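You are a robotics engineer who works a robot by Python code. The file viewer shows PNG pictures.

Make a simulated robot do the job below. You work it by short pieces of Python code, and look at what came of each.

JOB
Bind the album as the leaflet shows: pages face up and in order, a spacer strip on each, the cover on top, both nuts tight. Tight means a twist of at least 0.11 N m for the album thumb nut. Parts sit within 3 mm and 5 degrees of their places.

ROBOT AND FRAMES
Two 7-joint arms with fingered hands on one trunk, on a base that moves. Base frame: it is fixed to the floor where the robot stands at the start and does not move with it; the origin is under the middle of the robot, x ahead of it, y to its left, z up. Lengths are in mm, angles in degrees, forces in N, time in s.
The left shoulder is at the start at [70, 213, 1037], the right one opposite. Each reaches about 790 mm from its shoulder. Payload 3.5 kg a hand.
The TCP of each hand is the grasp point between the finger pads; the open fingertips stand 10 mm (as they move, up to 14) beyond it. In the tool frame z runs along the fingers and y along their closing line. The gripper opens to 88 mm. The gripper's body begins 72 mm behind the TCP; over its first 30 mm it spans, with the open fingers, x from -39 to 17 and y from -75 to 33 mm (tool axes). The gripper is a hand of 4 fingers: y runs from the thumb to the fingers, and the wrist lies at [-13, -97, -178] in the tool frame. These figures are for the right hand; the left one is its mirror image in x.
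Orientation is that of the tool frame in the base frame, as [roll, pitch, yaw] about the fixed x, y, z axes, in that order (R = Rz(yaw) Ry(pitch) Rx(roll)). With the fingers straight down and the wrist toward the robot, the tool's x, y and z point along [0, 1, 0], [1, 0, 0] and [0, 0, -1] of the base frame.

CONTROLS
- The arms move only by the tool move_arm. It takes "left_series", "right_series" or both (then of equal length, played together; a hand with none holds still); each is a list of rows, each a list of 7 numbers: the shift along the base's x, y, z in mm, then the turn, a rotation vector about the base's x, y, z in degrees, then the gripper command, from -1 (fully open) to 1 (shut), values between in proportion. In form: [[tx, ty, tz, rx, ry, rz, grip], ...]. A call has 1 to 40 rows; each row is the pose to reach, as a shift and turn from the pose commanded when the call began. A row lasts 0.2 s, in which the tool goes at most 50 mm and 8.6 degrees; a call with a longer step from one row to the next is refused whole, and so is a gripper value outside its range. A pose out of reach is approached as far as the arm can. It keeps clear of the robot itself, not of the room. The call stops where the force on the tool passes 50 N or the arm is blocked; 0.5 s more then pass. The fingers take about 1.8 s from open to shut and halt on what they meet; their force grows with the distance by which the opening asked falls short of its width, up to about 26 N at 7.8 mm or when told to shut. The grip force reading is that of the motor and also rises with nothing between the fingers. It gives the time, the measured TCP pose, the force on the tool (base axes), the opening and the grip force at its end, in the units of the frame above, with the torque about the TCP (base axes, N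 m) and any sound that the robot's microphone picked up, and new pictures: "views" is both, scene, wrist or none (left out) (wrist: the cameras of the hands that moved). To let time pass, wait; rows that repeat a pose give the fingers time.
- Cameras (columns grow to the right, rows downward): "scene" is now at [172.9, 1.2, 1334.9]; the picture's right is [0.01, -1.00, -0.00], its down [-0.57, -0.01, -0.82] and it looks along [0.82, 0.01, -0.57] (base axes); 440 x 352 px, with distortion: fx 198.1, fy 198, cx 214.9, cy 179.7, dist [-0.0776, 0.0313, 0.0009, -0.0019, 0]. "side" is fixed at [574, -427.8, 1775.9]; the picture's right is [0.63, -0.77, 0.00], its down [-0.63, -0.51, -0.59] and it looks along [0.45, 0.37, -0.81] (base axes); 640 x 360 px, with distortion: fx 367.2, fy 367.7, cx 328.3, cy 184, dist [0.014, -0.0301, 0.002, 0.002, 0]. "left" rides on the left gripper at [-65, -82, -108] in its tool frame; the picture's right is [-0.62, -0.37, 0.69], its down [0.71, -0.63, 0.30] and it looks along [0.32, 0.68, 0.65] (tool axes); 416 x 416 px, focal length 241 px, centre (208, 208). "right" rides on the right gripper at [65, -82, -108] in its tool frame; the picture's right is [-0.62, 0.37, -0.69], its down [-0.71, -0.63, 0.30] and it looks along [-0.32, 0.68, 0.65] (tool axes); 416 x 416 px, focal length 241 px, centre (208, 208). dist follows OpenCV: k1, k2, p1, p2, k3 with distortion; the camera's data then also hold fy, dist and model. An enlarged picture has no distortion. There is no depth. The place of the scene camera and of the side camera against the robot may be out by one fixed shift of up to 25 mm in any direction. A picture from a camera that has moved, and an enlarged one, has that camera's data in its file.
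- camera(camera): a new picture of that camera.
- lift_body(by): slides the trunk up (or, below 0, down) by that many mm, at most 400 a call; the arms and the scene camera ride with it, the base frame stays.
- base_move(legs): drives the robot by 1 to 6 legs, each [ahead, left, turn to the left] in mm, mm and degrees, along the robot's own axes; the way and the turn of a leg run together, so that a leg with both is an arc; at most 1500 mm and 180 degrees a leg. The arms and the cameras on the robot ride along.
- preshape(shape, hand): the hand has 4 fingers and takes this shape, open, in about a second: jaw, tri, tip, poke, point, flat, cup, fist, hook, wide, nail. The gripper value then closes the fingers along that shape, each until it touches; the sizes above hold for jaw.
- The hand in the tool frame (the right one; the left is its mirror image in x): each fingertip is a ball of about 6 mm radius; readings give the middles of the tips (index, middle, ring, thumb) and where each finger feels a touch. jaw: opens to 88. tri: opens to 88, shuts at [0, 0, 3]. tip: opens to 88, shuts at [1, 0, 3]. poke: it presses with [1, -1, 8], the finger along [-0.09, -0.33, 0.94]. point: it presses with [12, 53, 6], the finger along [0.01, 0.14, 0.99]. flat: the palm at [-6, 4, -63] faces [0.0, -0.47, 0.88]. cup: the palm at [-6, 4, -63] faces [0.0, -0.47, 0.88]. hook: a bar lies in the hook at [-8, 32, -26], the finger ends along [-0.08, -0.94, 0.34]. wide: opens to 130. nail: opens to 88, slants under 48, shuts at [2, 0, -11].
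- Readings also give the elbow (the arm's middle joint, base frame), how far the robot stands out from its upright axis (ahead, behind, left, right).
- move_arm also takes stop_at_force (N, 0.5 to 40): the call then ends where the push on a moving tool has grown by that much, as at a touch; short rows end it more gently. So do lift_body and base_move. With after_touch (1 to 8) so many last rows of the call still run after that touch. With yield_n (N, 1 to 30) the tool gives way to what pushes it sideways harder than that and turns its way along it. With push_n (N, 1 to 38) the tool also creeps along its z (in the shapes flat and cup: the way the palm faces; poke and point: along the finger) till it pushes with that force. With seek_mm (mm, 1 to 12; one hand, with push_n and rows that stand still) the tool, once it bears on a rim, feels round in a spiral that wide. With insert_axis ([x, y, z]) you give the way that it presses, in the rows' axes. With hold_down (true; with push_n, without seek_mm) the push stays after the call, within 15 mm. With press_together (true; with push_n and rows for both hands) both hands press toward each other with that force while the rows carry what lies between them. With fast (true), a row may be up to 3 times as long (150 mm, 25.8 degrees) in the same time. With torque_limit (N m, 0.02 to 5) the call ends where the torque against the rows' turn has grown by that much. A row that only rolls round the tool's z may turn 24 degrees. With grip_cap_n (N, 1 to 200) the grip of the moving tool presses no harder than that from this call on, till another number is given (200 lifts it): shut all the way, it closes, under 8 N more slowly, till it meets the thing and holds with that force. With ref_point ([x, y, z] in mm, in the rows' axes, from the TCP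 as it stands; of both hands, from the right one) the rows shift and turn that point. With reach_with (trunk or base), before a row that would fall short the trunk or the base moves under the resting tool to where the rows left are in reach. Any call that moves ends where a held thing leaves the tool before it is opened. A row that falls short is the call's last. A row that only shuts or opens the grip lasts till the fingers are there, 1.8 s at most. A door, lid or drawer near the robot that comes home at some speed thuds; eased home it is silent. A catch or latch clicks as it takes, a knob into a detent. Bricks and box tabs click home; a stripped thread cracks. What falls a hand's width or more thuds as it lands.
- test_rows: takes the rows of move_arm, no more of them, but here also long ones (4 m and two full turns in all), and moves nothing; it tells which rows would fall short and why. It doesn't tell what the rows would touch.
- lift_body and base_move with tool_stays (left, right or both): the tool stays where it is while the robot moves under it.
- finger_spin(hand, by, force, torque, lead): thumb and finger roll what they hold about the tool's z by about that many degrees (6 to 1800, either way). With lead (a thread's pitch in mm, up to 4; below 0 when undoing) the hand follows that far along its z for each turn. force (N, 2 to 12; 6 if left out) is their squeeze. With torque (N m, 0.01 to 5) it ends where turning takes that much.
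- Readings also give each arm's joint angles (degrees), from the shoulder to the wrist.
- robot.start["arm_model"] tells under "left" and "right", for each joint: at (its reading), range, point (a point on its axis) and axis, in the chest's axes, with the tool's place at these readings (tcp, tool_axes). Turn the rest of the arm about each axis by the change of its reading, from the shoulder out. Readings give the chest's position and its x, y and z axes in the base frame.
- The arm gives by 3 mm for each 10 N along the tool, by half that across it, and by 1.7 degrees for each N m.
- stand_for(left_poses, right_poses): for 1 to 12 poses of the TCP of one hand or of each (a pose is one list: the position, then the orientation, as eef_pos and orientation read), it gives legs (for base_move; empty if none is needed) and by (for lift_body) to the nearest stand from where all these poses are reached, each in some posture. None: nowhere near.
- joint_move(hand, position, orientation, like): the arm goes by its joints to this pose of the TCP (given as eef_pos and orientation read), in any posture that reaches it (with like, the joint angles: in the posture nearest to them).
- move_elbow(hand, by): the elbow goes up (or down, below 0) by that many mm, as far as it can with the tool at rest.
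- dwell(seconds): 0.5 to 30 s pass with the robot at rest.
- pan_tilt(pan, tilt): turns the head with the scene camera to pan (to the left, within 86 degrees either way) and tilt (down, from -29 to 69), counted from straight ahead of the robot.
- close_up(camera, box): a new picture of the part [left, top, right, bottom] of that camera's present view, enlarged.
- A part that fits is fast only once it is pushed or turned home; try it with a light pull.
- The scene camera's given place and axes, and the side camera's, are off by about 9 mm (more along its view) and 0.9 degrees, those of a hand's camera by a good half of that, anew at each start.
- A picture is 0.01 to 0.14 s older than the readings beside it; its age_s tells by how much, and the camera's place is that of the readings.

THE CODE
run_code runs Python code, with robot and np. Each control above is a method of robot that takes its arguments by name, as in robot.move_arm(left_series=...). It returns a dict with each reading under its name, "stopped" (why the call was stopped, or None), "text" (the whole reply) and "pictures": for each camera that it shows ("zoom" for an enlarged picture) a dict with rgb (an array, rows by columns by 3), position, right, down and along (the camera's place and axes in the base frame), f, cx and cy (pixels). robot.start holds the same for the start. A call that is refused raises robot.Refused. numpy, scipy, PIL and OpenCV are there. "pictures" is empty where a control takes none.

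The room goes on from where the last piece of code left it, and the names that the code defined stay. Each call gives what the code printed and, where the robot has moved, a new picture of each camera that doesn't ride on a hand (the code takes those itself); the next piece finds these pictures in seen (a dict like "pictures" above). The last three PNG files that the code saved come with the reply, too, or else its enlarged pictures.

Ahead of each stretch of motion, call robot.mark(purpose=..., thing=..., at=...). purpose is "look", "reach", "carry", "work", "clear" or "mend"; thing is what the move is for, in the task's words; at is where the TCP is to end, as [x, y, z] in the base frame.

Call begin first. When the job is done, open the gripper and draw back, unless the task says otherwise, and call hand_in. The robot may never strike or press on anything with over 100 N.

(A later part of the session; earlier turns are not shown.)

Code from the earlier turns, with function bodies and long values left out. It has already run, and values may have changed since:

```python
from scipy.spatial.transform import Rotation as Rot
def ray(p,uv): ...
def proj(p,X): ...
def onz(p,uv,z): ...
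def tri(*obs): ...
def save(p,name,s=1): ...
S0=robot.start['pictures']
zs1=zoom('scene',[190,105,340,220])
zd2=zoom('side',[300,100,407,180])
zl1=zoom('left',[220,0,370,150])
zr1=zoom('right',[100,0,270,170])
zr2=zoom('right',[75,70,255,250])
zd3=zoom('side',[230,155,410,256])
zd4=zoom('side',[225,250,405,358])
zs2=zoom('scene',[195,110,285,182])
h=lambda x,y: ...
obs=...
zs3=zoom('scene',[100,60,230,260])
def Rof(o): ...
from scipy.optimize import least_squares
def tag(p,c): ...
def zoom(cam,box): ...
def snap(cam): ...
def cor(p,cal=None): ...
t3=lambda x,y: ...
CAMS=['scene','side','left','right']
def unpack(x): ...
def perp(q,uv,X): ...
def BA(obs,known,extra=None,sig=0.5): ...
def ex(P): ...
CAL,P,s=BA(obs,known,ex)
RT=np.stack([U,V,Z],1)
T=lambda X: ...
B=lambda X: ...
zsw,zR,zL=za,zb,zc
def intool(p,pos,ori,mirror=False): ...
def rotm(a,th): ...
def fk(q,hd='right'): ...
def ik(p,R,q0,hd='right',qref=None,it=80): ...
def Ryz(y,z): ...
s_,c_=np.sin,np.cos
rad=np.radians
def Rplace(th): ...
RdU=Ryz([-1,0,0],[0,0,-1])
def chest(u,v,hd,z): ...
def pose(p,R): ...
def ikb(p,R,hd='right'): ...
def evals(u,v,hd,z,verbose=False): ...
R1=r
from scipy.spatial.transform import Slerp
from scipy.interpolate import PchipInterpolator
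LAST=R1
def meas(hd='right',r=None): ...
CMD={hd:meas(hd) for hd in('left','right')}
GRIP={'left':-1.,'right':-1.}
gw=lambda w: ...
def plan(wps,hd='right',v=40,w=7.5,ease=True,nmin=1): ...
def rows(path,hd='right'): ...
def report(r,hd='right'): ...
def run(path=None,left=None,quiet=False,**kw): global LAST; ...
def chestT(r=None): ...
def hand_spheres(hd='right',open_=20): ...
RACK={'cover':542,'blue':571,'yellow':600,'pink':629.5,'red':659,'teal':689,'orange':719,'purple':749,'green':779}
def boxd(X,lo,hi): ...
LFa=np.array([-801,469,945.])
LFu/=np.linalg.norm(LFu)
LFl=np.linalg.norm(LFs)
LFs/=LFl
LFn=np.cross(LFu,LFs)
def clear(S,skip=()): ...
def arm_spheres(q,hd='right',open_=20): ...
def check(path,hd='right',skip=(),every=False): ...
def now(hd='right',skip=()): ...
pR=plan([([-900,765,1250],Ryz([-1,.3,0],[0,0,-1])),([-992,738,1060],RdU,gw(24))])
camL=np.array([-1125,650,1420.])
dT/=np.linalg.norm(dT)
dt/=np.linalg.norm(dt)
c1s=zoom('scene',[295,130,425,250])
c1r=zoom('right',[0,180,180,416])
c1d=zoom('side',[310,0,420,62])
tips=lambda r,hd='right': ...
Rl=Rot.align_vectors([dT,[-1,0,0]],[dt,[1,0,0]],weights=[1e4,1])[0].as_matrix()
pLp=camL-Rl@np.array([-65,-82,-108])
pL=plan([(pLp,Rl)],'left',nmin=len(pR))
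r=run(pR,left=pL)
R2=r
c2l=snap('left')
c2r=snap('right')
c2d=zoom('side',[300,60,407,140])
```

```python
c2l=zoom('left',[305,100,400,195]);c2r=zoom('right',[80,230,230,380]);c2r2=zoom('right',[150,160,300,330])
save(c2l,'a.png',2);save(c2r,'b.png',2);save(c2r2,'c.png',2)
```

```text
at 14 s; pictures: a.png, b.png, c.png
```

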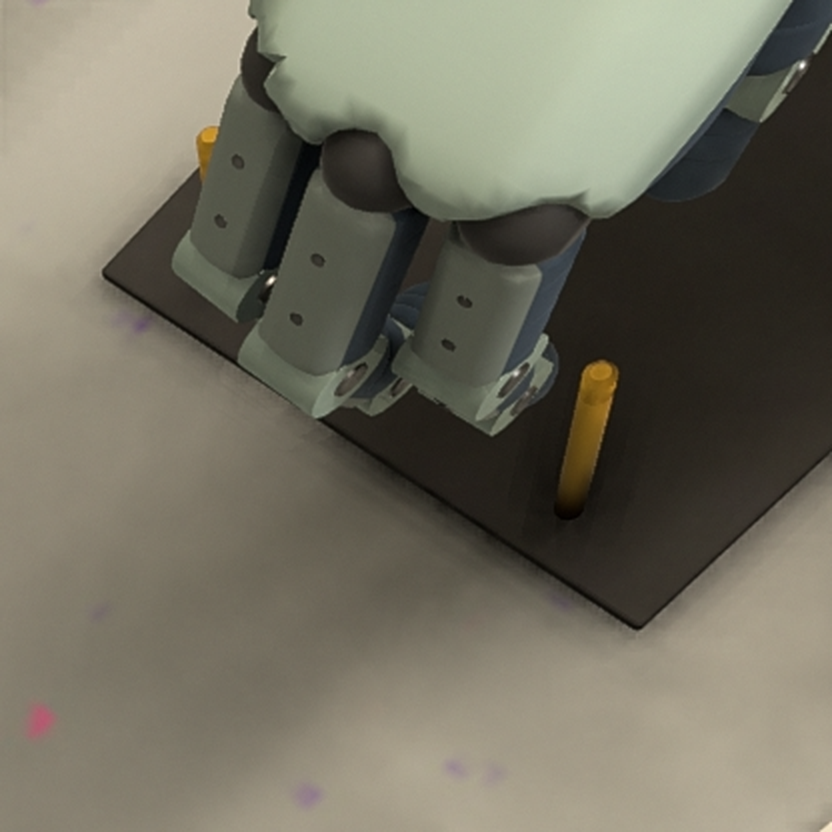

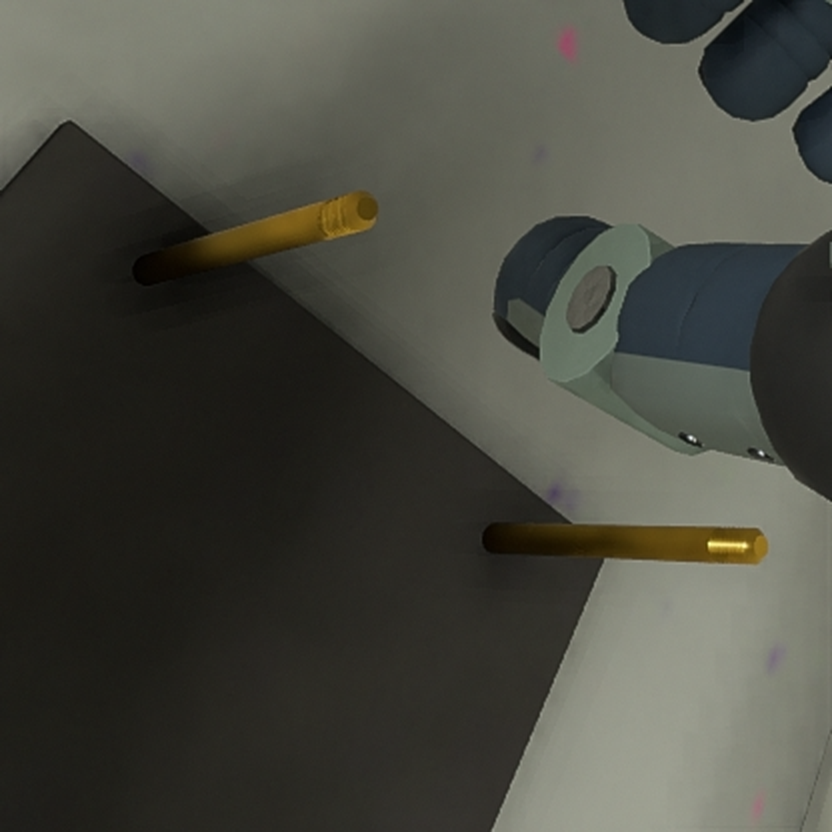

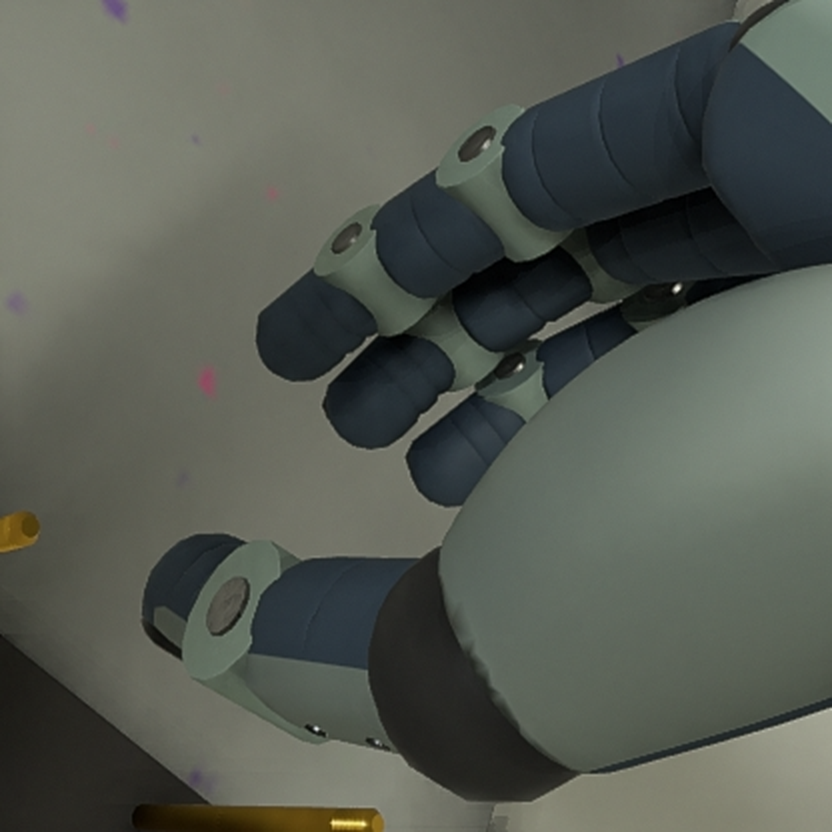

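```python
for p in [S0['scene'],S0['left'],S0['right'],zs1,zs2,zs3,zl1,zr1,zr2,zR,zL]: p['pre']=True
CAL['base']=np.zeros(3)
def cor(p,cal=None):
    cal=cal or CAL
    R=np.stack([p['right'],p['down'],p['along']],1).astype(float)
    u,s,vt=np.linalg.svd(R);R=u@vt
    c=cal[p['cam']]
    pos=np.array(p['position'],float)+R@c[:3]+(cal['shift'] if p['cam'] in('scene','side') else 0)
    R=R@Rot.from_rotvec(np.radians(c[3:])).as_matrix()
    if p.get('pre'):
        Rb=rotm([0,0,1],rad(cal['base'][2]));o=np.array([760,370,0.]);pos=Rb@(pos-o)+o+[cal['base'][0],cal['base'][1],0];R=Rb@R
    q=dict(p);q.update(position=pos,right=R[:,0],down=R[:,1],along=R[:,2]);return q
def unpack(x):
    cal={'shift':x[:3],'base':x[27:30]}
    for i,c in enumerate(CAMS): cal[c]=x[3+6*i:9+6*i]
    return cal
def BA(obs,known,extra=None,sig=0.4):
    names=list(obs)
    x0=np.concatenate([CAL['shift']]+[CAL[c] for c in CAMS]+[CAL['base']]+[tri(*[(cor(p),uv) for p,uv in obs[n]])[0] for n in names])
    def f(x):
        cal=unpack(x);res=[x[:3]/12,x[27:30]/[3,3,.2]];cache={}
        def C(p):
            if id(p) not in cache: cache[id(p)]=cor(p,cal)
            return cache[id(p)]
        for c in CAMS:
            k=1 if c in('scene','side') else .55
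            res+= [cal[c][:3]/(np.array([4.5,4.5,7])*k),cal[c][3:]/(.55*k)]
        Pn={n:x[30+3*i:33+3*i] for i,n in enumerate(names)}
        for n in names:
            for p,uv in obs[n]: res.append(perp(C(p),uv,Pn[n])/(sig*(2 if p.get('pre') else 1)))
        for p,uv,X,s in known: res.append(perp(C(p),uv,X)/s)
        if extra: res.append(np.array(extra(Pn)))
        return np.concatenate(res)
    s=least_squares(f,x0,loss='soft_l1')
    return unpack(s.x),{n:s.x[30+3*i:33+3*i] for i,n in enumerate(names)},s
for k,uv in {'sA1':(648,888),'sC1':(544,646),'sD1':(685,720),'sD2':(645,517),'sE1':(857,776),'sE2':(774,564),'sG1':(646,351),'sH1':(603,236),'covTR':(605,697),'grTR':(493,44),'pkTR':(560,420),'covBR':(362,823)}.items(): obs[k].append((c1s,t3(*uv)))
obs['sG2']=[(c1s,t3(883,377)),(zd4,h(907,560))];obs['sH2']=[(c1s,t3(815,268)),(zd4,h(1060,514))]
obs['post1']=[(zs2,h(101,97)),(c2d,h(528,477)),(c2l,h(601,372)),(c2r,h(367,208))]
obs['post2']=[(zs2,h(211,69)),(c2d,h(769,473)),(c2l,h(208,134)),(c2r,h(760,546)),(c1r,h(152,33))]
obs['alb1']=[(c2d,h(451,602)),(c2l,h(639,626)),(c2r,h(71,121))]
obs['alb2']=[(c2d,h(822,595)),(c2l,h(104,271)),(c1r,h(165,50))]
obs['alb3']=[(zd2,(435,307)),(c1r,h(294,330))]
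obs['spot1']=[(c2d,h(637,446)),(c2l,h(41,720)),(c2r,h(568,44))]
obs['spot2']=[(c2d,h(503,488)),(c2l,h(561,601)),(c2r,h(139,161))]
obs['spot3']=[(c2d,h(661,493)),(c2l,h(100,611)),(c2r,h(540,154))]
obs['spot4']=[(c2d,h(416,331)),(c2r2,h(115,8))]
obs['spot5']=[(c2d,h(1004,688)),(c2r,h(775,657)),(c1r,h(301,93))]
obs['grTL'].append((c1r,h(335,561)))
obs['bdFL']=[(zd3,h(1024,230)),(c1r,h(311,467))]
t1=tips(R1);t2=tips(R2)
known=[(c1d,h(841,400),t1[0],1.2),(c1d,h(889,447),t1[1],1.2),(c1d,h(938,468),t1[2],1.2),(c1d,h(352,562),t1[3],1.2),
 (c2d,h(615,312),t2[2],1.2),(c2r2,h(299,339),t2[0],.8),(c2r2,h(369,405),t2[1],.8),(c2r2,h(449,464),t2[2],.8),(c2r2,h(199,592),t2[3],1.5)]
def ex(P):
    zs=np.array([P['s'+a+b][2] for a in 'ABCDE' for b in '12']);zt=np.array([P['spot%d'%i][2] for i in range(1,6)])
    n=np.linalg.norm
    return list((zs-zs.mean())/.3)+list((zt-zt.mean())/.4)+[(P['covTL'][2]-P['covTR'][2])/.3,(P['grTL'][2]-P['covTR'][2])/.5,(P['post1'][2]-P['post2'][2])/.2,(n(P['post1']-P['post2'])-80)/.2,(n(P['alb1']-P['alb2'])-130)/.3]+[(n(P['s'+a+'1']-P['s'+a+'2'])-80)/.3 for a in 'ABCDEFGH']
CAL,P,s=BA(obs,known,ex)
print(CAL,s.cost)
for p,uv,X,sg in known: print(p['cam'],perp(cor(p),uv,X))
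for k in P: print(k,T(P[k]),tri(*[(cor(p),uv) for p,uv in obs[k]])[1])
```

```text
{'shift': array([ 5.06, 12.58, -3.67]), 'base': array([ 0.36,  0.04, -0.01]), 'scene': array([ 3.73,  0.34,  7.1 ,  0.6 , -0.05,  0.13]), 'side': array([ 1.23, -2.69,  6.24,  0.1 , -0.44, -0.19]), 'left': array([ 0.36,  2.76,  3.88,  0.03,  0.13, -0.27]), 'right': array([ 0.61,  1.54,  8.26, -0.26, -0.05,  0.48])} 267.68633824921045
side [0.61 0.05]
side [0.81 0.07]
side [-0.58  0.09]
side [-0.16 -0.16]
side [-0.41  1.03]
right [-0.44  0.18]
right [ 0.54 -0.55]
right [0.15 0.79]
right [1.17 0.57]
sA1 [-489.04  531.94  952.47] [0.2, 0.2, 0.3, 0.0]
sA2 [-409.05  531.87  952.44] [0.2, 0.2, 0.3]
sB1 [-541.97  692.93  952.47] [0.4, 0.1, 0.3]
sB2 [-541.86  772.9   952.45] [0.4, 0.2, 0.3]
sC1 [-510.7   615.72  952.43] [0.3, 0.2, 0.1, 0.3]
sC2 [-510.95  695.75  952.46] [0.3, 0.2, 0.3]
sD1 [-466.23  595.65  952.43] [0.1, 0.1, 0.1, 0.1]
sD2 [-466.41  675.65  952.48] [0.4, 0.0, 0.4, 0.1]
sE1 [-411.84  584.96  952.5 ] [0.1, 0.1, 0.1]
sE2 [-423.05  664.1   952.47] [0.2, 0.2, 0.2]
sF1 [-368.58  599.99  959.56] [0.0, 0.0]
sF2 [-368.58  680.    959.69] [0.0, 0.0]
sG1 [-455.96  749.36  955.87] [0.2, 0.2, 0.1]
sH1 [-470.16  796.04  964.71] [0.2, 0.2, 0.1]
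covTL [-747.    538.37 1077.38] [0.3, 0.1, 0.4]
covTR [-578.54  538.42 1077.38] [0.8, 0.3, 0.5, 0.5]
covBR [-578.69  538.6   948.92] [0.4, 0.2, 0.7, 0.1, 0.2]
covH1 [-735.88  538.03 1053.72] [0.0, 0.0]
covH2 [-736.36  538.93  973.39] [0.3, 0.3]
grTL [-748.5   774.67 1077.28] [0.7, 0.8, 1.2, 0.7]
grTR [-578.71  774.79 1078.01] [0.5, 0.3, 0.5, 0.2]
grBR [-578.77  778.98  949.8 ] [0.1, 0.8, 0.7]
pkTR [-578.19  625.46 1078.07] [0.3, 0.3, 0.2, 0.5]
pkTL [-747.58  625.14 1077.3 ] [0.4, 0.5, 0.8]
post1 [-987.77  733.74 1011.27] [0.1, 0.0, 0.1, 0.1]
post2 [-988.72  813.7  1011.26] [0.3, 0.2, 0.7, 0.3, 0.3]
lfTR [-796.86  613.57 1204.18] [0.9, 0.9]
lfTL [-1212.25   623.91  1204.8 ] [0.5, 0.4, 0.5]
lfBR [-801.43  466.39  946.15] [0.9, 0.1, 1.0]
bdNL [-761.69  499.99  947.07] [1.2, 0.8, 0.7]
bdNR [-343.46  500.99  948.3 ] [1.1, 0.5, 1.3]
sG2 [-376.6   746.08  965.55] [0.0, 0.0]
sH2 [-390.16  795.23  964.64] [0.1, 0.1]
alb1 [-998.07  708.81  943.46] [0.2, 0.0, 0.3]
alb2 [-999.8   838.45  942.75] [0.3, 0.4, 0.1]
alb3 [-831.39  840.03  943.4 ] [0.1, 0.1]
spot1 [-1079.29   777.71   940.31] [0.1, 0.1, 0.0]
spot2 [-1001.76   722.68   940.63] [12.9, 7.3, 15.6]
spot3 [-1054.59   785.28   940.36] [0.1, 0.2, 0.1]
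spot4 [-1142.56   698.94   940.46] [0.5, 0.5]
spot5 [-958.12  897.57  940.37] [6.9, 27.9, 22.1]
bdFL [-762.74  819.04  947.82] [0.0, 0.0]
at 14 s; pictures: none, as the robot has not moved
```

```python
obs['spot2']=[(c2d,h(503,488)),(c2r,h(139,161))];obs['spot5']=[(c2r,h(775,657)),(c2d,h(975,486))]
for k in('spot2','spot5'): print(tri(*[(cor(p),uv) for p,uv in obs[k]]))
obs.pop('spot2');obs.pop('spot5')
def ex(P):
    zs=np.array([P['s'+a+b][2] for a in 'ABCDE' for b in '12']);zt=np.array([P['spot%d'%i][2] for i in (1,3,4)])
    n=np.linalg.norm
    return list((zs-zs.mean())/.3)+list((zt-zt.mean())/.4)+[(P['covTL'][2]-P['covTR'][2])/.3,(P['grTL'][2]-P['covTR'][2])/.5,(P['post1'][2]-P['post2'][2])/.2,(n(P['post1']-P['post2'])-80)/.2,(n(P['alb1']-P['alb2'])-130)/.3,(n(P['covTL']-P['covTR'])-170)/.4,(n(P['pkTL']-P['pkTR'])-170)/.4,(n(P['covBR']-P['covTR'])-130)/.4]+[(n(P['s'+a+'1']-P['s'+a+'2'])-80)/.3 for a in 'ABCDEFGH']
CAL,P,s=BA(obs,known,ex)
print(CAL,s.cost)
for k in ['sA1','sB2','sE1','covTL','covTR','covBR','grTL','grTR','grBR','pkTR','post1','post2','alb1','alb2','alb3','spot1','bdNL','bdNR']: print(k,T(P[k]),tri(*[(cor(p),uv) for p,uv in obs[k]])[1])
q=intool(cor(c2r2),R2['right_eef_pos'],R2['right_orientation'])
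def onx(q,uv,x):
    o,d=ray(q,uv);return o+d*(x-o[0])/d[0]
print('PIP',onx(q,h(477,143),13.5),'DIP',onx(q,h(346,237),11.8),'IP',onx(q,h(227,605),8.2))
```

```text
(array([1208.59,   82.94, 1012.56]), [9.1, 9.1])
(array([1338.22,  -22.97,  968.53]), [15.4, 15.4])
{'shift': array([ 5.09, 13.02, -3.21]), 'base': array([-0.84,  0.07, -0.07]), 'scene': array([ 3.8 ,  0.6 ,  6.54,  0.57, -0.08,  0.19]), 'side': array([ 0.84, -1.54,  4.76,  0.1 , -0.41, -0.12]), 'left': array([-0.4 ,  2.79,  3.65, -0.03,  0.12, -0.22]), 'right': array([ 0.59,  1.28,  8.44, -0.29, -0.07,  0.43])} 34.395078850548
sA1 [-488.51  531.02  951.46] [0.3, 0.1, 0.3, 0.0]
sB2 [-541.18  772.57  951.42] [0.5, 0.2, 0.3]
sE1 [-411.13  584.15  951.47] [0.1, 0.1, 0.1]
covTL [-747.52  537.9  1076.87] [0.4, 0.1, 0.4]
covTR [-577.95  537.66 1077.  ] [0.9, 0.3, 0.5, 0.5]
covBR [-578.47  537.89  947.53] [0.3, 0.2, 0.6, 0.1, 0.2]
grTL [-748.23  774.76 1076.78] [0.7, 0.8, 0.9, 0.6]
grTR [-578.14  774.63 1077.24] [0.5, 0.3, 0.3, 0.2]
grBR [-578.26  778.82  948.62] [0.1, 0.8, 0.7]
pkTR [-577.73  624.91 1077.45] [0.3, 0.3, 0.2, 0.6]
post1 [-988.27  734.02 1010.48] [0.1, 0.1, 0.1, 0.1]
post2 [-989.    814.02 1010.48] [0.3, 0.2, 0.7, 0.1, 0.6]
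alb1 [-998.65  709.03  942.37] [0.1, 0.1, 0.2]
alb2 [-1000.09   838.82   941.53] [0.5, 0.3, 0.4]
alb3 [-831.21  840.28  942.53] [0.2, 0.2]
spot1 [-1080.16   778.17   939.03] [0.2, 0.1, 0.1]
bdNL [-761.92  499.39  946.19] [1.1, 0.8, 0.7]
bdNR [-342.67  499.81  947.32] [1.0, 0.5, 1.2]
PIP [ 13.5   31.02 -26.8 ] DIP [11.8  25.51 -6.11] IP [  8.2  -27.5  -14.34]
at 14 s; pictures: none, as the robot has not moved
```

```python
robot.mark(purpose='reach',thing='post of the back cover',at=list(map(float,B([-988.7,732,985]))))
pa=plan([([-988.7,732,1030],RdU),([-988.7,732,985],RdU)],v=25)
r=run(pa+[(pa[-1][0],pa[-1][1],1.0)],grip_cap_n=10);print(r['text']);R3=r
c3r=zoom('right',[110,200,260,350]);save(c3r,'a.png',2)
```

```text
t=17.1 stop=None p=[-987.44  729.7   985.9 ] dp=[ 1.26 -2.3   0.9 ] dR=[-0.2  -0.2  -0.29] F=[-0.17 -0.51  0.1 ] w=0.0 gf=9.2 q=[114.  22.  32.  90.   3. -16. -75.] elb=[-696.  637. 1362.] chestz=1268.7
   right_touch [[-0.2, 6.0, -10.1], [-5.7, 5.5, -0.4], None, None]
time: 17.1
left_eef_pos: [1349.5, 231.0, 1288.9]
left_orientation: [-162.1, 4.5, 39.0]
left_wrist_force: [-0.6, -0.9, -0.5]
left_ft_torque: [0.0, 0.01, -0.03]
left_gripper_width: 87.5
left_finger_force: 0.1
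left_shape: jaw
left_fingertips: [[-5.5, 48.8, 1.8], [9.3, 50.1, 2.6], [23.0, 50.1, 0.1], [-0.2, -50.4, 0.7]]
left_joint angles: [137.5, 0.4, 25.8, 50.1, 28.7, -69.2, -38.2]
left_elbow: [1105.6, 445.9, 1470.0]
right_eef_pos: [1225.2, 79.9, 985.9]
right_orientation: [-179.8, -0.2, 129.9]
right_wrist_force: [-0.2, 0.5, 0.1]
right_ft_torque: [0.02, -0.03, 0.01]
right_gripper_width: 0.0
right_finger_force: 9.2
right_shape: jaw
right_fingertips: [[5.2, 1.2, 2.0], [-9.6, 1.5, 2.1], [-22.9, -1.9, 1.5], [0.5, -1.0, 1.4]]
right_touch: [[-0.2, 6.0, -10.1], [-5.7, 5.5, -0.4], -, -]
right_joint angles: [114.1, 21.7, 32.2, 90.4, 2.9, -16.0, -74.6]
right_elbow: [943.0, -37.4, 1362.3]
right joints allow a turn about the tool's z of: [140.0, -90.0]
trunk travel left (down, up): [-831.0, 9.0]
robot x, y, heading: [764.2, 379.3, -24.1]
stands out: [670.0, 265.0, 273.0, 383.0]
chest position: [765.7, 378.6, 1268.7]
chest axes: [[0.9119, -0.4104, -0.004], [0.4104, 0.9119, 0.0004], [0.0035, -0.002, 1.0]]
head pan, tilt: [-15.0, 61.9]
at 17 s; pictures: scene, side, a.png
```

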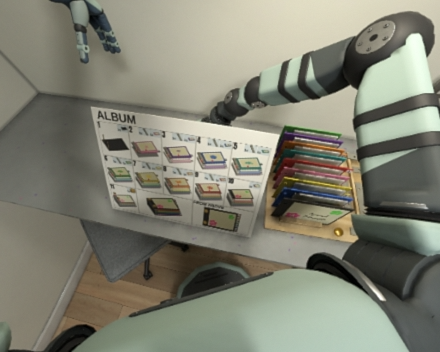

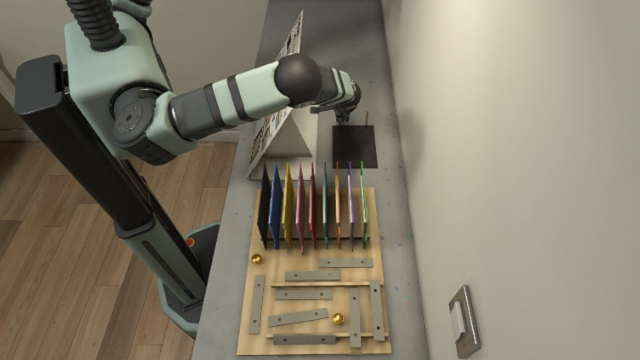

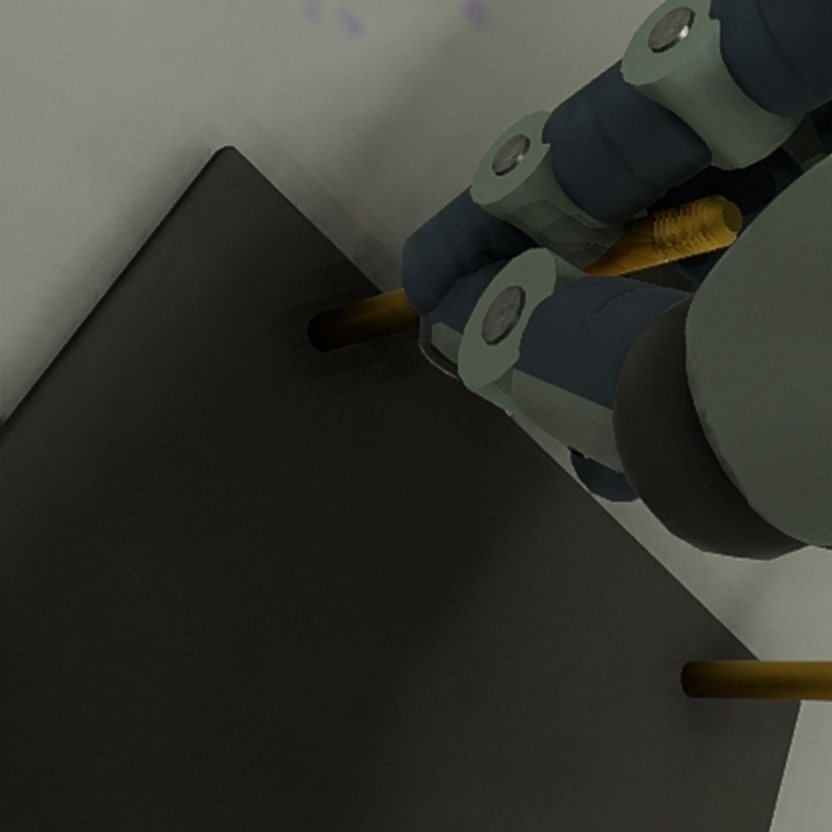

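```python
robot.mark(purpose='work',thing='back cover, slid left to make room for the hand',at=list(map(float,B([-1021,734,985]))))
r=run(plan([([-1021,734,985],RdU)],v=8),stop_at_force=8);R4=r;now()
print(r['right_fingertips'])
c4r=zoom('right',[110,200,290,380]);save(c4r,'a.png',2);c4l=zoom('left',[290,90,416,216]);save(c4l,'b.png',2);c4d=zoom('side',[290,90,432,170]);save(c4d,'c.png',2)
```

```text
t=19.0 stop=None p=[-1020.75   732.58   986.2 ] dp=[ 0.25 -1.42  1.2 ] dR=[-0.2  -0.1  -0.09] F=[-0.48 -0.25 -0.4 ] w=0.0 gf=10.0 q=[111.  18.  36.  84.   5. -18. -73.] elb=[-718.  636. 1352.] chestz=1268.7
   right_touch [[0.6, 6.3, -16.4], None, None, None]
  clear hand {'wall': 134, 'leaf': 61, 'rib': 24, 'rack': 157, 'switch': 520} arm {'wall': 132, 'leaf': 36, 'rib': 80, 'rack': 137, 'switch': 370}
[[5.0, -1.1, 2.4], [-9.2, 1.5, 1.8], [-22.9, -1.9, 1.5], [-0.7, 0.2, 0.3]]
at 19 s; pictures: scene, side, a.png, b.png, c.png
```

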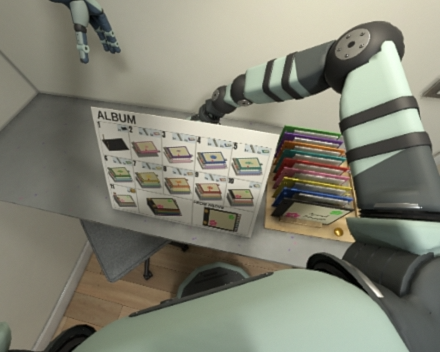

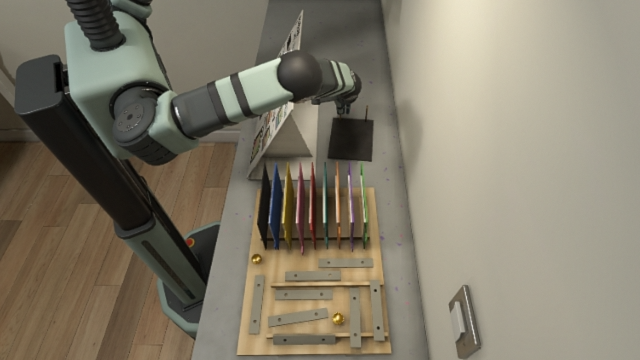

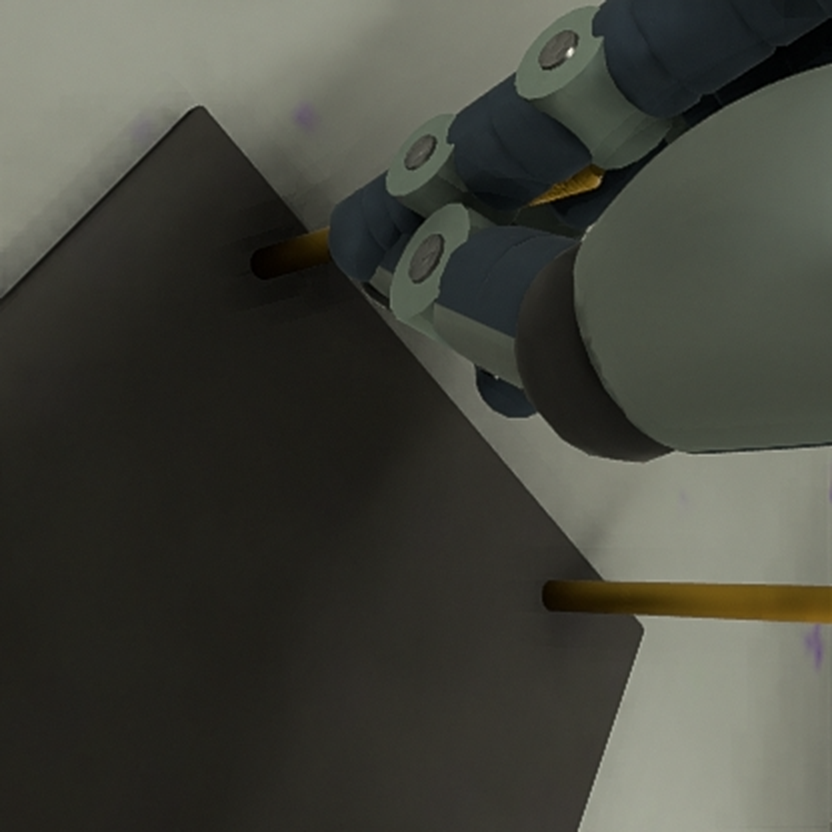

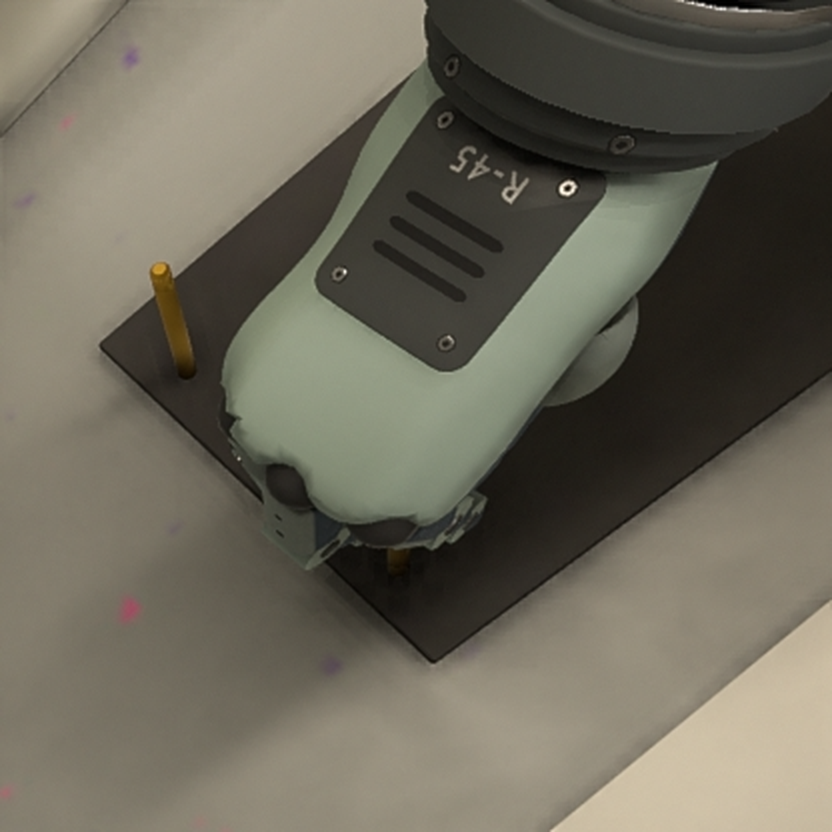

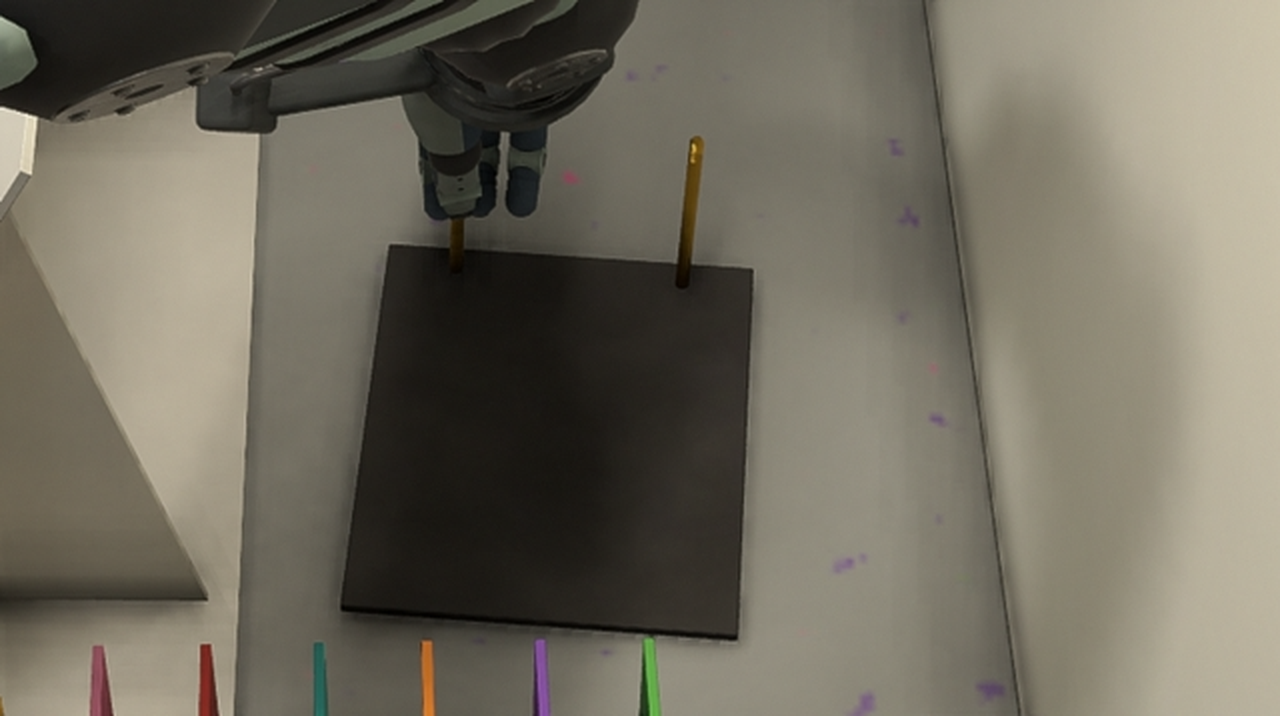

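```python
print('post2',T(tri((cor(c4l),h(161,269)),(cor(c4d),h(697,140)))[0]))
print('alb1',tri((cor(c4l),h(433,660)),(cor(c4d),h(389,245)),(cor(c4r),h(201,106))),T(tri((cor(c4l),h(433,660)),(cor(c4d),h(389,245)),(cor(c4r),h(201,106)))[0]))
print('alb2',T(tri((cor(c4l),h(101,344)),(cor(c4d),h(753,269)),(cor(c4r),h(644,628)))[0]))
robot.mark(purpose='clear',thing='post of the back cover',at=list(map(float,B([-1018,734,1025]))))
r=run(plan([([-1019,734,1000],RdU)],v=6,ease=False))
a=zoom('right',[110,200,290,380]);save(a,'a.png',2);a=zoom('side',[290,90,432,170]);save(a,'c.png',2)
```

```text
post2 [-1020.5    814.55  1010.2 ]
alb1 (array([1255.55,  128.91,  941.5 ]), [0.4, 1.0, 1.2]) [-1042.25   711.85   941.5 ]
alb2 [-1027.67   840.43   942.07]
t=20.0 stop=None p=[-1020.    733.   1000.7] dp=[-1.  -1.   0.7] dR=[-0.2  0.  -0.3] F=[ 0.37 -0.18 -0.6 ] w=0.0 gf=10.2 q=[114.  18.  36.  86.   6. -18. -72.] elb=[-714.  635. 1364.] chestz=1268.7
at 20 s; pictures: scene, side, a.png, c.png
```

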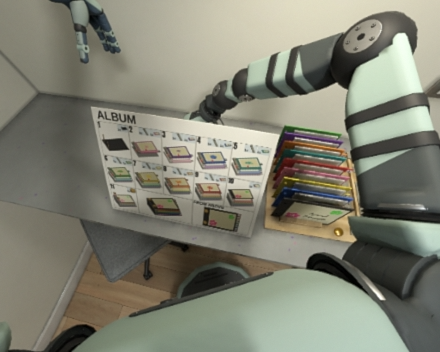

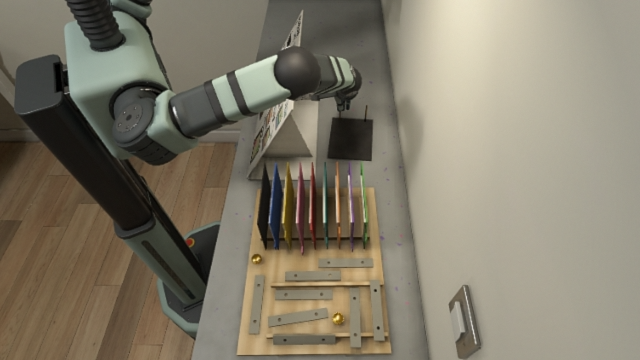

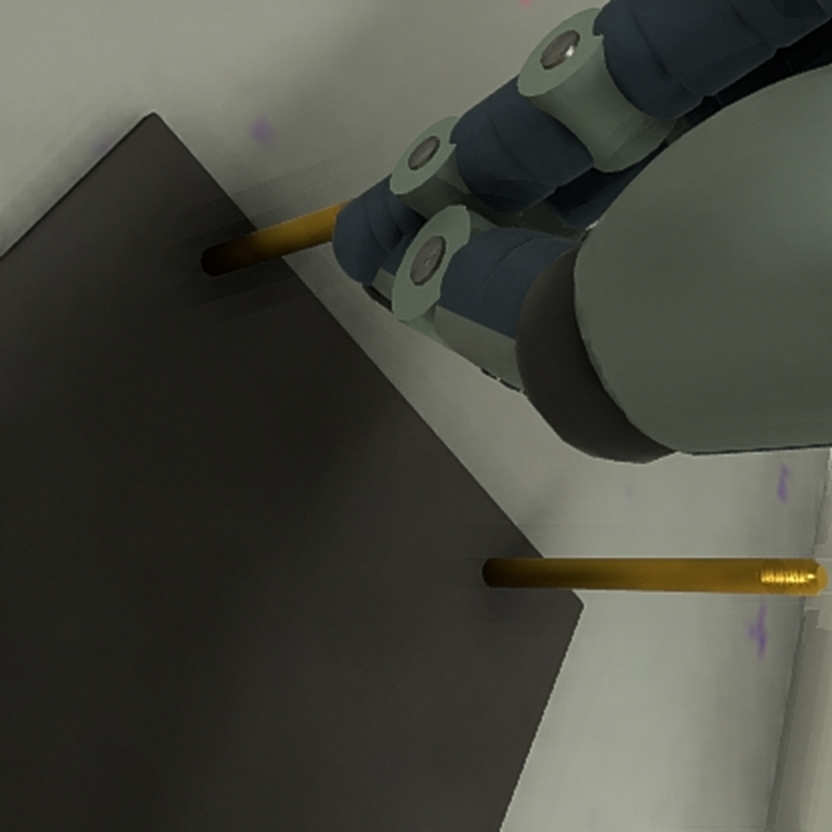

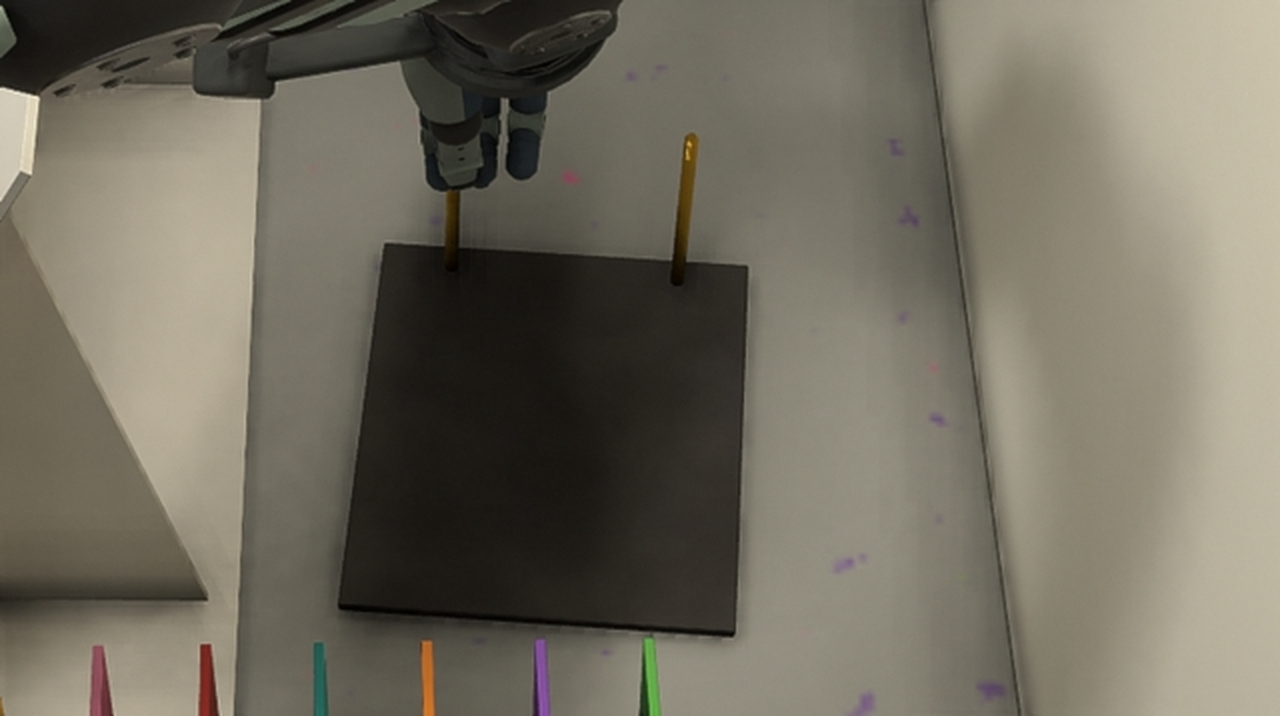

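```python
def onplane(p,uv,n,X0):
    o,d=ray(cor(p),uv);o=T(o);d=T(d);n=np.array(n,float);return o+d*((np.array(X0)-o)@n)/(d@n)
print('pink pad TR',T(tri((cor(zs2),h(514,257)),(cor(c1s),t3(513,447)),(cor(zd3),h(469,484)))[0]))
print('blue pad TR',T(tri((cor(zs2),h(398,299)),(cor(c1s),t3(541,626)),(cor(zl1),h(524,69)))[0]))
print('pink pad TL',T(tri((cor(c1s),t3(78,376)),(cor(zd3),h(485,150)))[0]))
print('pink pad BR',onplane(zs2,h(497,490),[0,1,0],[0,625,0]))
for n,v,a,b in[(3,596.5,(507,352),(504,397)),(1,655.5,(625,235),(620,277)),(2,715.5,(721,235),(716,278)),(4,776.3,(801,272),(797,309)),(8,629,(547,510),(544,550))]:
    print(n,onplane(zs2,h(*a),[0,1,0],[0,v,0]),onplane(zs2,h(*b),[0,1,0],[0,v,0]))
for n,x,xb in[('cover',192,252),('blue',280,340),('yellow',377,429),('pink',477,None),('red',573,602),('teal',675,689),('orange',771,776),('purple',870,None),('green',969,952)]:
    print(n,onplane(zd3,h(x,483),[0,0,1],[0,0,1077.2]),None if xb is None else onplane(zd3,h(xb,668),[0,0,1],[0,0,947.6]))
# rails and strip edges
for n,a,b in[('rail1 front top left',(622,801),(345,219)),('rail1 front top right',(659,802),(345,240)),('rail2 front top left',(977,860),(317,557)),('rail2 front top right',(1011,861),(316,580))]:
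    print(n,T(tri((cor(c1s),t3(*a)),(cor(zd4),h(*b)))[0]))
for n,uv in[('D',(376,268)),('D',(373,330)),('D',(756,262)),('D',(758,324)),('C',(443,143)),('C',(440,202)),('A',(243,167)),('A',(304,166)),('B',(663,58)),('B',(663,115))]:
    print(n,onplane(zd4,h(*uv),[0,0,1],[0,0,951.4]))
for k in P:
    if k[0]=='s': print(k,T(P[k]))
```

```text
pink pad TR [-584.63  621.23 1066.2 ]
blue pad TR [-584.9   561.77 1065.78]
pink pad TL [-714.35  621.86 1066.02]
pink pad BR [-585.11  625.    968.38]
3 [-562.44  596.5  1043.86] [-561.83  596.5  1026.28]
1 [-561.83  655.5  1073.63] [-561.65  655.5  1057.37]
2 [-561.72  715.5  1059.03] [-560.89  715.5  1041.62]
4 [-561.8   776.3  1028.17] [-560.47  776.3  1012.22]
8 [-562.16  629.    967.59] [-561.38  629.    949.83]
cover [-579.12  537.88 1077.2 ] [-580.45  537.44  947.6 ]
blue [-578.76  564.7  1077.2 ] [-580.05  567.82  947.6 ]
yellow [-578.36  594.25 1077.2 ] [-579.65  598.54  947.6 ]
pink [-577.95  624.71 1077.2 ] None
red [-577.56  653.94 1077.2 ] [-578.88  658.21  947.6 ]
teal [-577.15  684.98 1077.2 ] [-578.49  688.21  947.6 ]
orange [-576.75  714.18 1077.2 ] [-578.1   718.19  947.6 ]
purple [-576.35  744.28 1077.2 ] None
green [-575.95  774.37 1077.2 ] [-577.31  778.83  947.6 ]
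rail1 front top left [-493.12  559.04  953.36]
rail1 front top right [-483.87  559.79  957.35]
rail2 front top left [-381.17  559.12  955.04]
rail2 front top right [-373.29  559.68  958.37]
D [-476.06  570.12  951.4 ]
D [-454.72  570.69  951.4 ]
D [-476.54  700.02  951.4 ]
D [-455.16  700.33  951.4 ]
C [-520.84  590.42  951.4 ]
C [-499.23  590.63  951.4 ]
A [-512.85  520.8   951.4 ]
A [-512.95  542.16  951.4 ]
B [-552.12  667.82  951.4 ]
B [-530.33  667.93  951.4 ]
sA1 [-488.51  531.02  951.46]
sA2 [-408.48  530.85  951.4 ]
sB1 [-541.44  692.55  951.42]
sB2 [-541.18  772.57  951.42]
sC1 [-510.18  615.1   951.4 ]
sC2 [-510.31  695.18  951.44]
sD1 [-465.63  594.93  951.4 ]
sD2 [-465.72  675.    951.45]
sE1 [-411.13  584.15  951.47]
sE2 [-422.27  663.36  951.44]
sF1 [-367.7   599.17  958.72]
sF2 [-367.57  679.22  958.91]
sG1 [-455.11  748.95  954.79]
sH1 [-469.29  795.79  963.6 ]
sG2 [-375.7   745.59  964.37]
sH2 [-389.24  794.87  963.44]
spot1 [-1080.16   778.17   939.03]
spot3 [-1055.37   785.77   939.08]
spot4 [-1143.87   699.05   939.11]
at 20 s; pictures: none, as the robot has not moved
```

```python
RACK={'cover':537.9,'blue':568.1,'yellow':598.3,'pink':628.3,'red':658.3,'teal':688.3,'orange':718.3,'purple':748.5,'green':778.7}
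def hand_spheres(hd='right',open_=20):
    ax=np.array([0,.605,.796]);W=np.array([-13,-97,-178.]);S=[]
    for s,rr in[(0,40),(25,35),(45,34),(66,39),(85,32)]: S.append(np.r_[W+ax*s,rr])
    k=open_/2+6
    for x,xm in((5,7),(-9,-10),(-23,-28)):
        pts=[np.array([x,k,3,6]),np.array([x,13+.7*k,-6,6.5]),np.array([(x+xm)/2,27+.2*k,-27,7.5]),np.array([xm,26,-63,10])]
        for a,b in zip(pts[:-1],pts[1:]): S+=[a,(a+b)/2]
        S+= [pts[-1],[xm,8,-82,14],[xm,-12,-95,16]]
    pts=[np.array([0,-k,3,6.5]),np.array([0,-16-.6*k,-14,8]),np.array([0,-37,-43,11]),np.array([0,-32,-70,14])]
    for a,b in zip(pts[:-1],pts[1:]): S+=[a,(a+b)/2]
    S+=[pts[-1],[70,-90,-116,13],[73,-100,-126,13],[45,-90,-125,10]]
    S=np.array(S,float)
    if hd=='left': S[:,0]*=-1
    return S
LFa=np.array([-801,466,945.]);LFs=np.array([3.5,147,259.]);LFl=np.linalg.norm(LFs);LFs/=LFl;LFn=np.cross(LFu,LFs)
GONE=set()
def clear(S,skip=()):
    X=S[:,:3];rr=S[:,3];o={}
    o['wall']=((909-.028*(X[:,0]+760))-X[:,1]-rr).min()
    L=(X-LFa)@np.stack([LFu,LFs,LFn],1);o['leaf']=(boxd(L,[-3,0,-4],[421,LFl+2,4])-rr).min()
    o['rib']=min((boxd(X,[-1217,560,939],[-796,vv,zz])-rr).min() for vv,zz in[(662,945),(647,1000),(632,1060),(617,1130)])
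    o['rack']=min([(boxd(X,[-749,v-7,946],[-578 if skip=='in' else -561,v+3,1077])-rr).min() for n,v in RACK.items() if n not in GONE and n not in skip]+[999])
    o['board']=(boxd(X,[-762,499,939],[-343,820,964])-rr).min()
    o['table']=(X[:,2]-939-rr).min()
    o['switch']=(boxd(X,[-382,880,1147],[-290,905,1238])-rr).min()
    return o
def Rpk(al): return Ryz([0,1,0],[-c_(rad(al)),0,-s_(rad(al))])
def mid(Ra,Rb,f): return Slerp([0,1],Rot.from_matrix([Ra,Rb]))([f]).as_matrix()[0]
v=RACK['pink']-1
pa=plan([([-1012,738,1045],RdU),([-900,745,1130],mid(RdU,Rpk(10),.08)),([-700,710,1150],mid(RdU,Rpk(10),.45),gw(15)),([-560,650,1125],mid(RdU,Rpk(10),.85)),([-528,v,1060],Rpk(10)),([-535,v,1012],Rpk(10))]);check(pa,every=True)
```

```text
[-1017.   736.  1021.] [115.  19.  37.  85.   7. -21. -72.] [-710.  633. 1370.] 0 {'wall': 123, 'leaf': 55, 'rib': 103, 'rack': 156, 'board': 241, 'table': 217, 'switch': 369}
[-1008.   739.  1055.] [120.  22.  37.  88.   9. -23. -71.] [-693.  627. 1388.] 0 {'wall': 119, 'leaf': 74, 'rib': 126, 'rack': 175, 'board': 264, 'table': 251, 'switch': 366}
[-983.  741. 1085.] [125.  27.  38.  91.  11. -26. -71.] [-661.  622. 1403.] 0 {'wall': 115, 'leaf': 91, 'rib': 147, 'rack': 181, 'board': 274, 'table': 268, 'switch': 353}
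[-948.  744. 1110.] [130.  34.  37.  95.  13. -28. -72.] [-621.  613. 1412.] 0 {'wall': 110, 'leaf': 106, 'rib': 164, 'rack': 182, 'board': 274, 'table': 268, 'switch': 337}
[-911.  745. 1127.] [134.  41.  36.  99.  16. -31. -74.] [-582.  602. 1413.] 0 {'wall': 107, 'leaf': 120, 'rib': 176, 'rack': 182, 'board': 274, 'table': 268, 'switch': 320}
[-877.  744. 1134.] [136.  50.  36. 102.  19. -32. -75.] [-541.  592. 1399.] 0 {'wall': 105, 'leaf': 130, 'rib': 182, 'rack': 177, 'board': 274, 'table': 268, 'switch': 294}
[-841.  740. 1139.] [139.  60.  36. 105.  23. -33. -76.] [-497.  576. 1375.] 0 {'wall': 107, 'leaf': 145, 'rib': 190, 'rack': 172, 'board': 274, 'table': 268, 'switch': 268}
[-804.  734. 1144.] [141.  71.  39. 107.  31. -34. -77.] [-457.  554. 1341.] 0 {'wall': 113, 'leaf': 165, 'rib': 204, 'rack': 165, 'board': 274, 'table': 268, 'switch': 244}
[-768.  727. 1147.] [141.  83.  45. 108.  41. -35. -79.] [-427.  529. 1300.] 0 {'wall': 123, 'leaf': 189, 'rib': 216, 'rack': 157, 'board': 263, 'table': 268, 'switch': 223}
[-734.  719. 1149.] [137.  92.  55. 108.  49. -37. -80.] [-408.  503. 1265.] 0 {'wall': 134, 'leaf': 217, 'rib': 216, 'rack': 145, 'board': 239, 'table': 264, 'switch': 201}
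[-704.  711. 1150.] [131. 100.  63. 108.  52. -39. -79.] [-396.  476. 1243.] 0 {'wall': 147, 'leaf': 219, 'rib': 216, 'rack': 138, 'board': 218, 'table': 242, 'switch': 182}
[-677.  703. 1150.] [125. 106.  69. 108.  53. -41. -77.] [-387.  448. 1229.] 0 {'wall': 162, 'leaf': 219, 'rib': 216, 'rack': 136, 'board': 208, 'table': 228, 'switch': 173}
[-652.  694. 1148.] [120. 111.  74. 108.  51. -44. -74.] [-381.  420. 1221.] 0 {'wall': 179, 'leaf': 219, 'rib': 216, 'rack': 137, 'board': 202, 'table': 220, 'switch': 175}
[-628.  685. 1145.] [116. 117.  76. 108.  49. -46. -71.] [-377.  391. 1215.] 0 {'wall': 198, 'leaf': 219, 'rib': 216, 'rack': 142, 'board': 196, 'table': 214, 'switch': 185}
[-606.  675. 1140.] [113. 122.  76. 108.  46. -48. -67.] [-376.  364. 1210.] 0 {'wall': 218, 'leaf': 219, 'rib': 216, 'rack': 148, 'board': 189, 'table': 209, 'switch': 201}
[-586.  664. 1135.] [111. 127.  76. 108.  43. -50. -63.] [-377.  338. 1206.] 0 {'wall': 240, 'leaf': 219, 'rib': 216, 'rack': 156, 'board': 177, 'table': 202, 'switch': 222}
[-567.  654. 1128.] [110. 132.  75. 108.  40. -51. -59.] [-381.  314. 1203.] 0 {'wall': 262, 'leaf': 219, 'rib': 216, 'rack': 161, 'board': 161, 'table': 186, 'switch': 244}
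[-550.  644. 1116.] [108. 136.  72. 107.  37. -52. -55.] [-386.  292. 1200.] 0 {'wall': 285, 'leaf': 219, 'rib': 216, 'rack': 164, 'board': 141, 'table': 166, 'switch': 268}
[-534.  632. 1087.] [107. 139.  66. 105.  32. -54. -53.] [-391.  274. 1196.] 0 {'wall': 310, 'leaf': 219, 'rib': 216, 'rack': 165, 'board': 105, 'table': 130, 'switch': 295}
[-528.  627. 1053.] [107. 140.  58. 103.  24. -54. -50.] [-395.  269. 1191.] 0 {'wall': 325, 'leaf': 219, 'rib': 216, 'rack': 163, 'board': 66, 'table': 91, 'switch': 316}
[-531.  627. 1027.] [107. 138.  50. 100.  17. -54. -51.] [-391.  279. 1191.] 0 {'wall': 325, 'leaf': 219, 'rib': 216, 'rack': 160, 'board': 39, 'table': 64, 'switch': 322}
[-535.  627. 1012.] [106. 136.  46.  99.  10. -55. -49.] [-388.  287. 1194.] 0 {'wall': 325, 'leaf': 219, 'rib': 216, 'rack': 157, 'board': 25, 'table': 50, 'switch': 327}
22 rows; hand {'wall': 106, 'leaf': 36, 'rib': 36, 'rack': 16, 'board': 18, 'table': 43, 'switch': 175} arm {'wall': 105, 'leaf': 55, 'rib': 103, 'rack': 136, 'board': 25, 'table': 50, 'switch': 173} margin 7 err 0 end q [106. 136.  46.  99.  10. -55. -49.] elb [-388.  287. 1194.]
  test: every row is in reach
right fingertips at the last pose, as now bent (base frame): [[814.0, -131.0, 1017.0], [813.0, -134.0, 1004.0], [811.0, -137.0, 990.0], [812.0, -133.0, 1011.0]]
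at 20 s; pictures: scene, side
```

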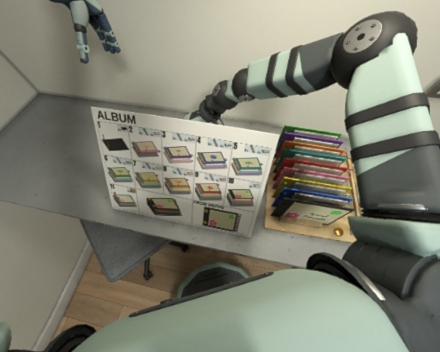

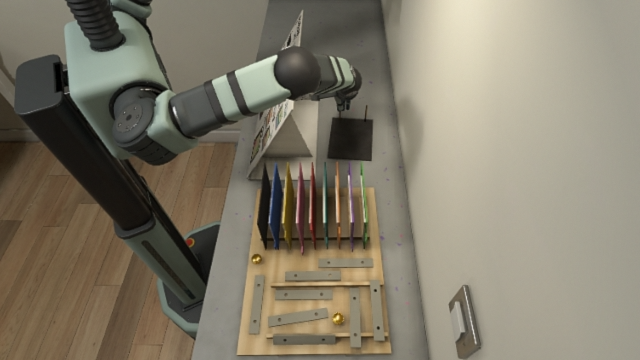

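```python
M=lambda purpose,thing,p:robot.mark(purpose=purpose,thing=thing,at=[round(float(x),1) for x in B(p)])
M('reach','pink page 8',[-588,v,1008])
r=run(pa,grip_cap_n=200);R5=r;now();print(r['right_fingertips'])
c5r=zoom('right',[110,130,330,350]);save(c5r,'a.png',2);c5d=zoom('side',[250,215,357,275]);save(c5d,'b.png',2)
```

```text
t=24.9 stop=None p=[-535.47  625.63 1013.7 ] dp=[-0.47 -1.67  1.7 ] dR=[0.24 0.2  0.03] F=[-0.5  -0.75  0.5 ] w=12.8 gf=0.1 q=[127. 146.  59.  96.  56. -47. -71.] elb=[-423.  276. 1117.] chestz=1267.0
  clear hand {'wall': 241, 'leaf': 267, 'rib': 251, 'rack': 17, 'board': 19, 'table': 44, 'switch': 263} arm {'wall': 328, 'leaf': 220, 'rib': 216, 'rack': 152, 'board': 26, 'table': 51, 'switch': 329}
[[6.5, 12.8, 3.0], [-8.3, 12.3, 3.1], [-23.2, 12.9, -0.3], [0.1, -13.0, 3.4]]
at 25 s; pictures: scene, side, a.png, b.png
```

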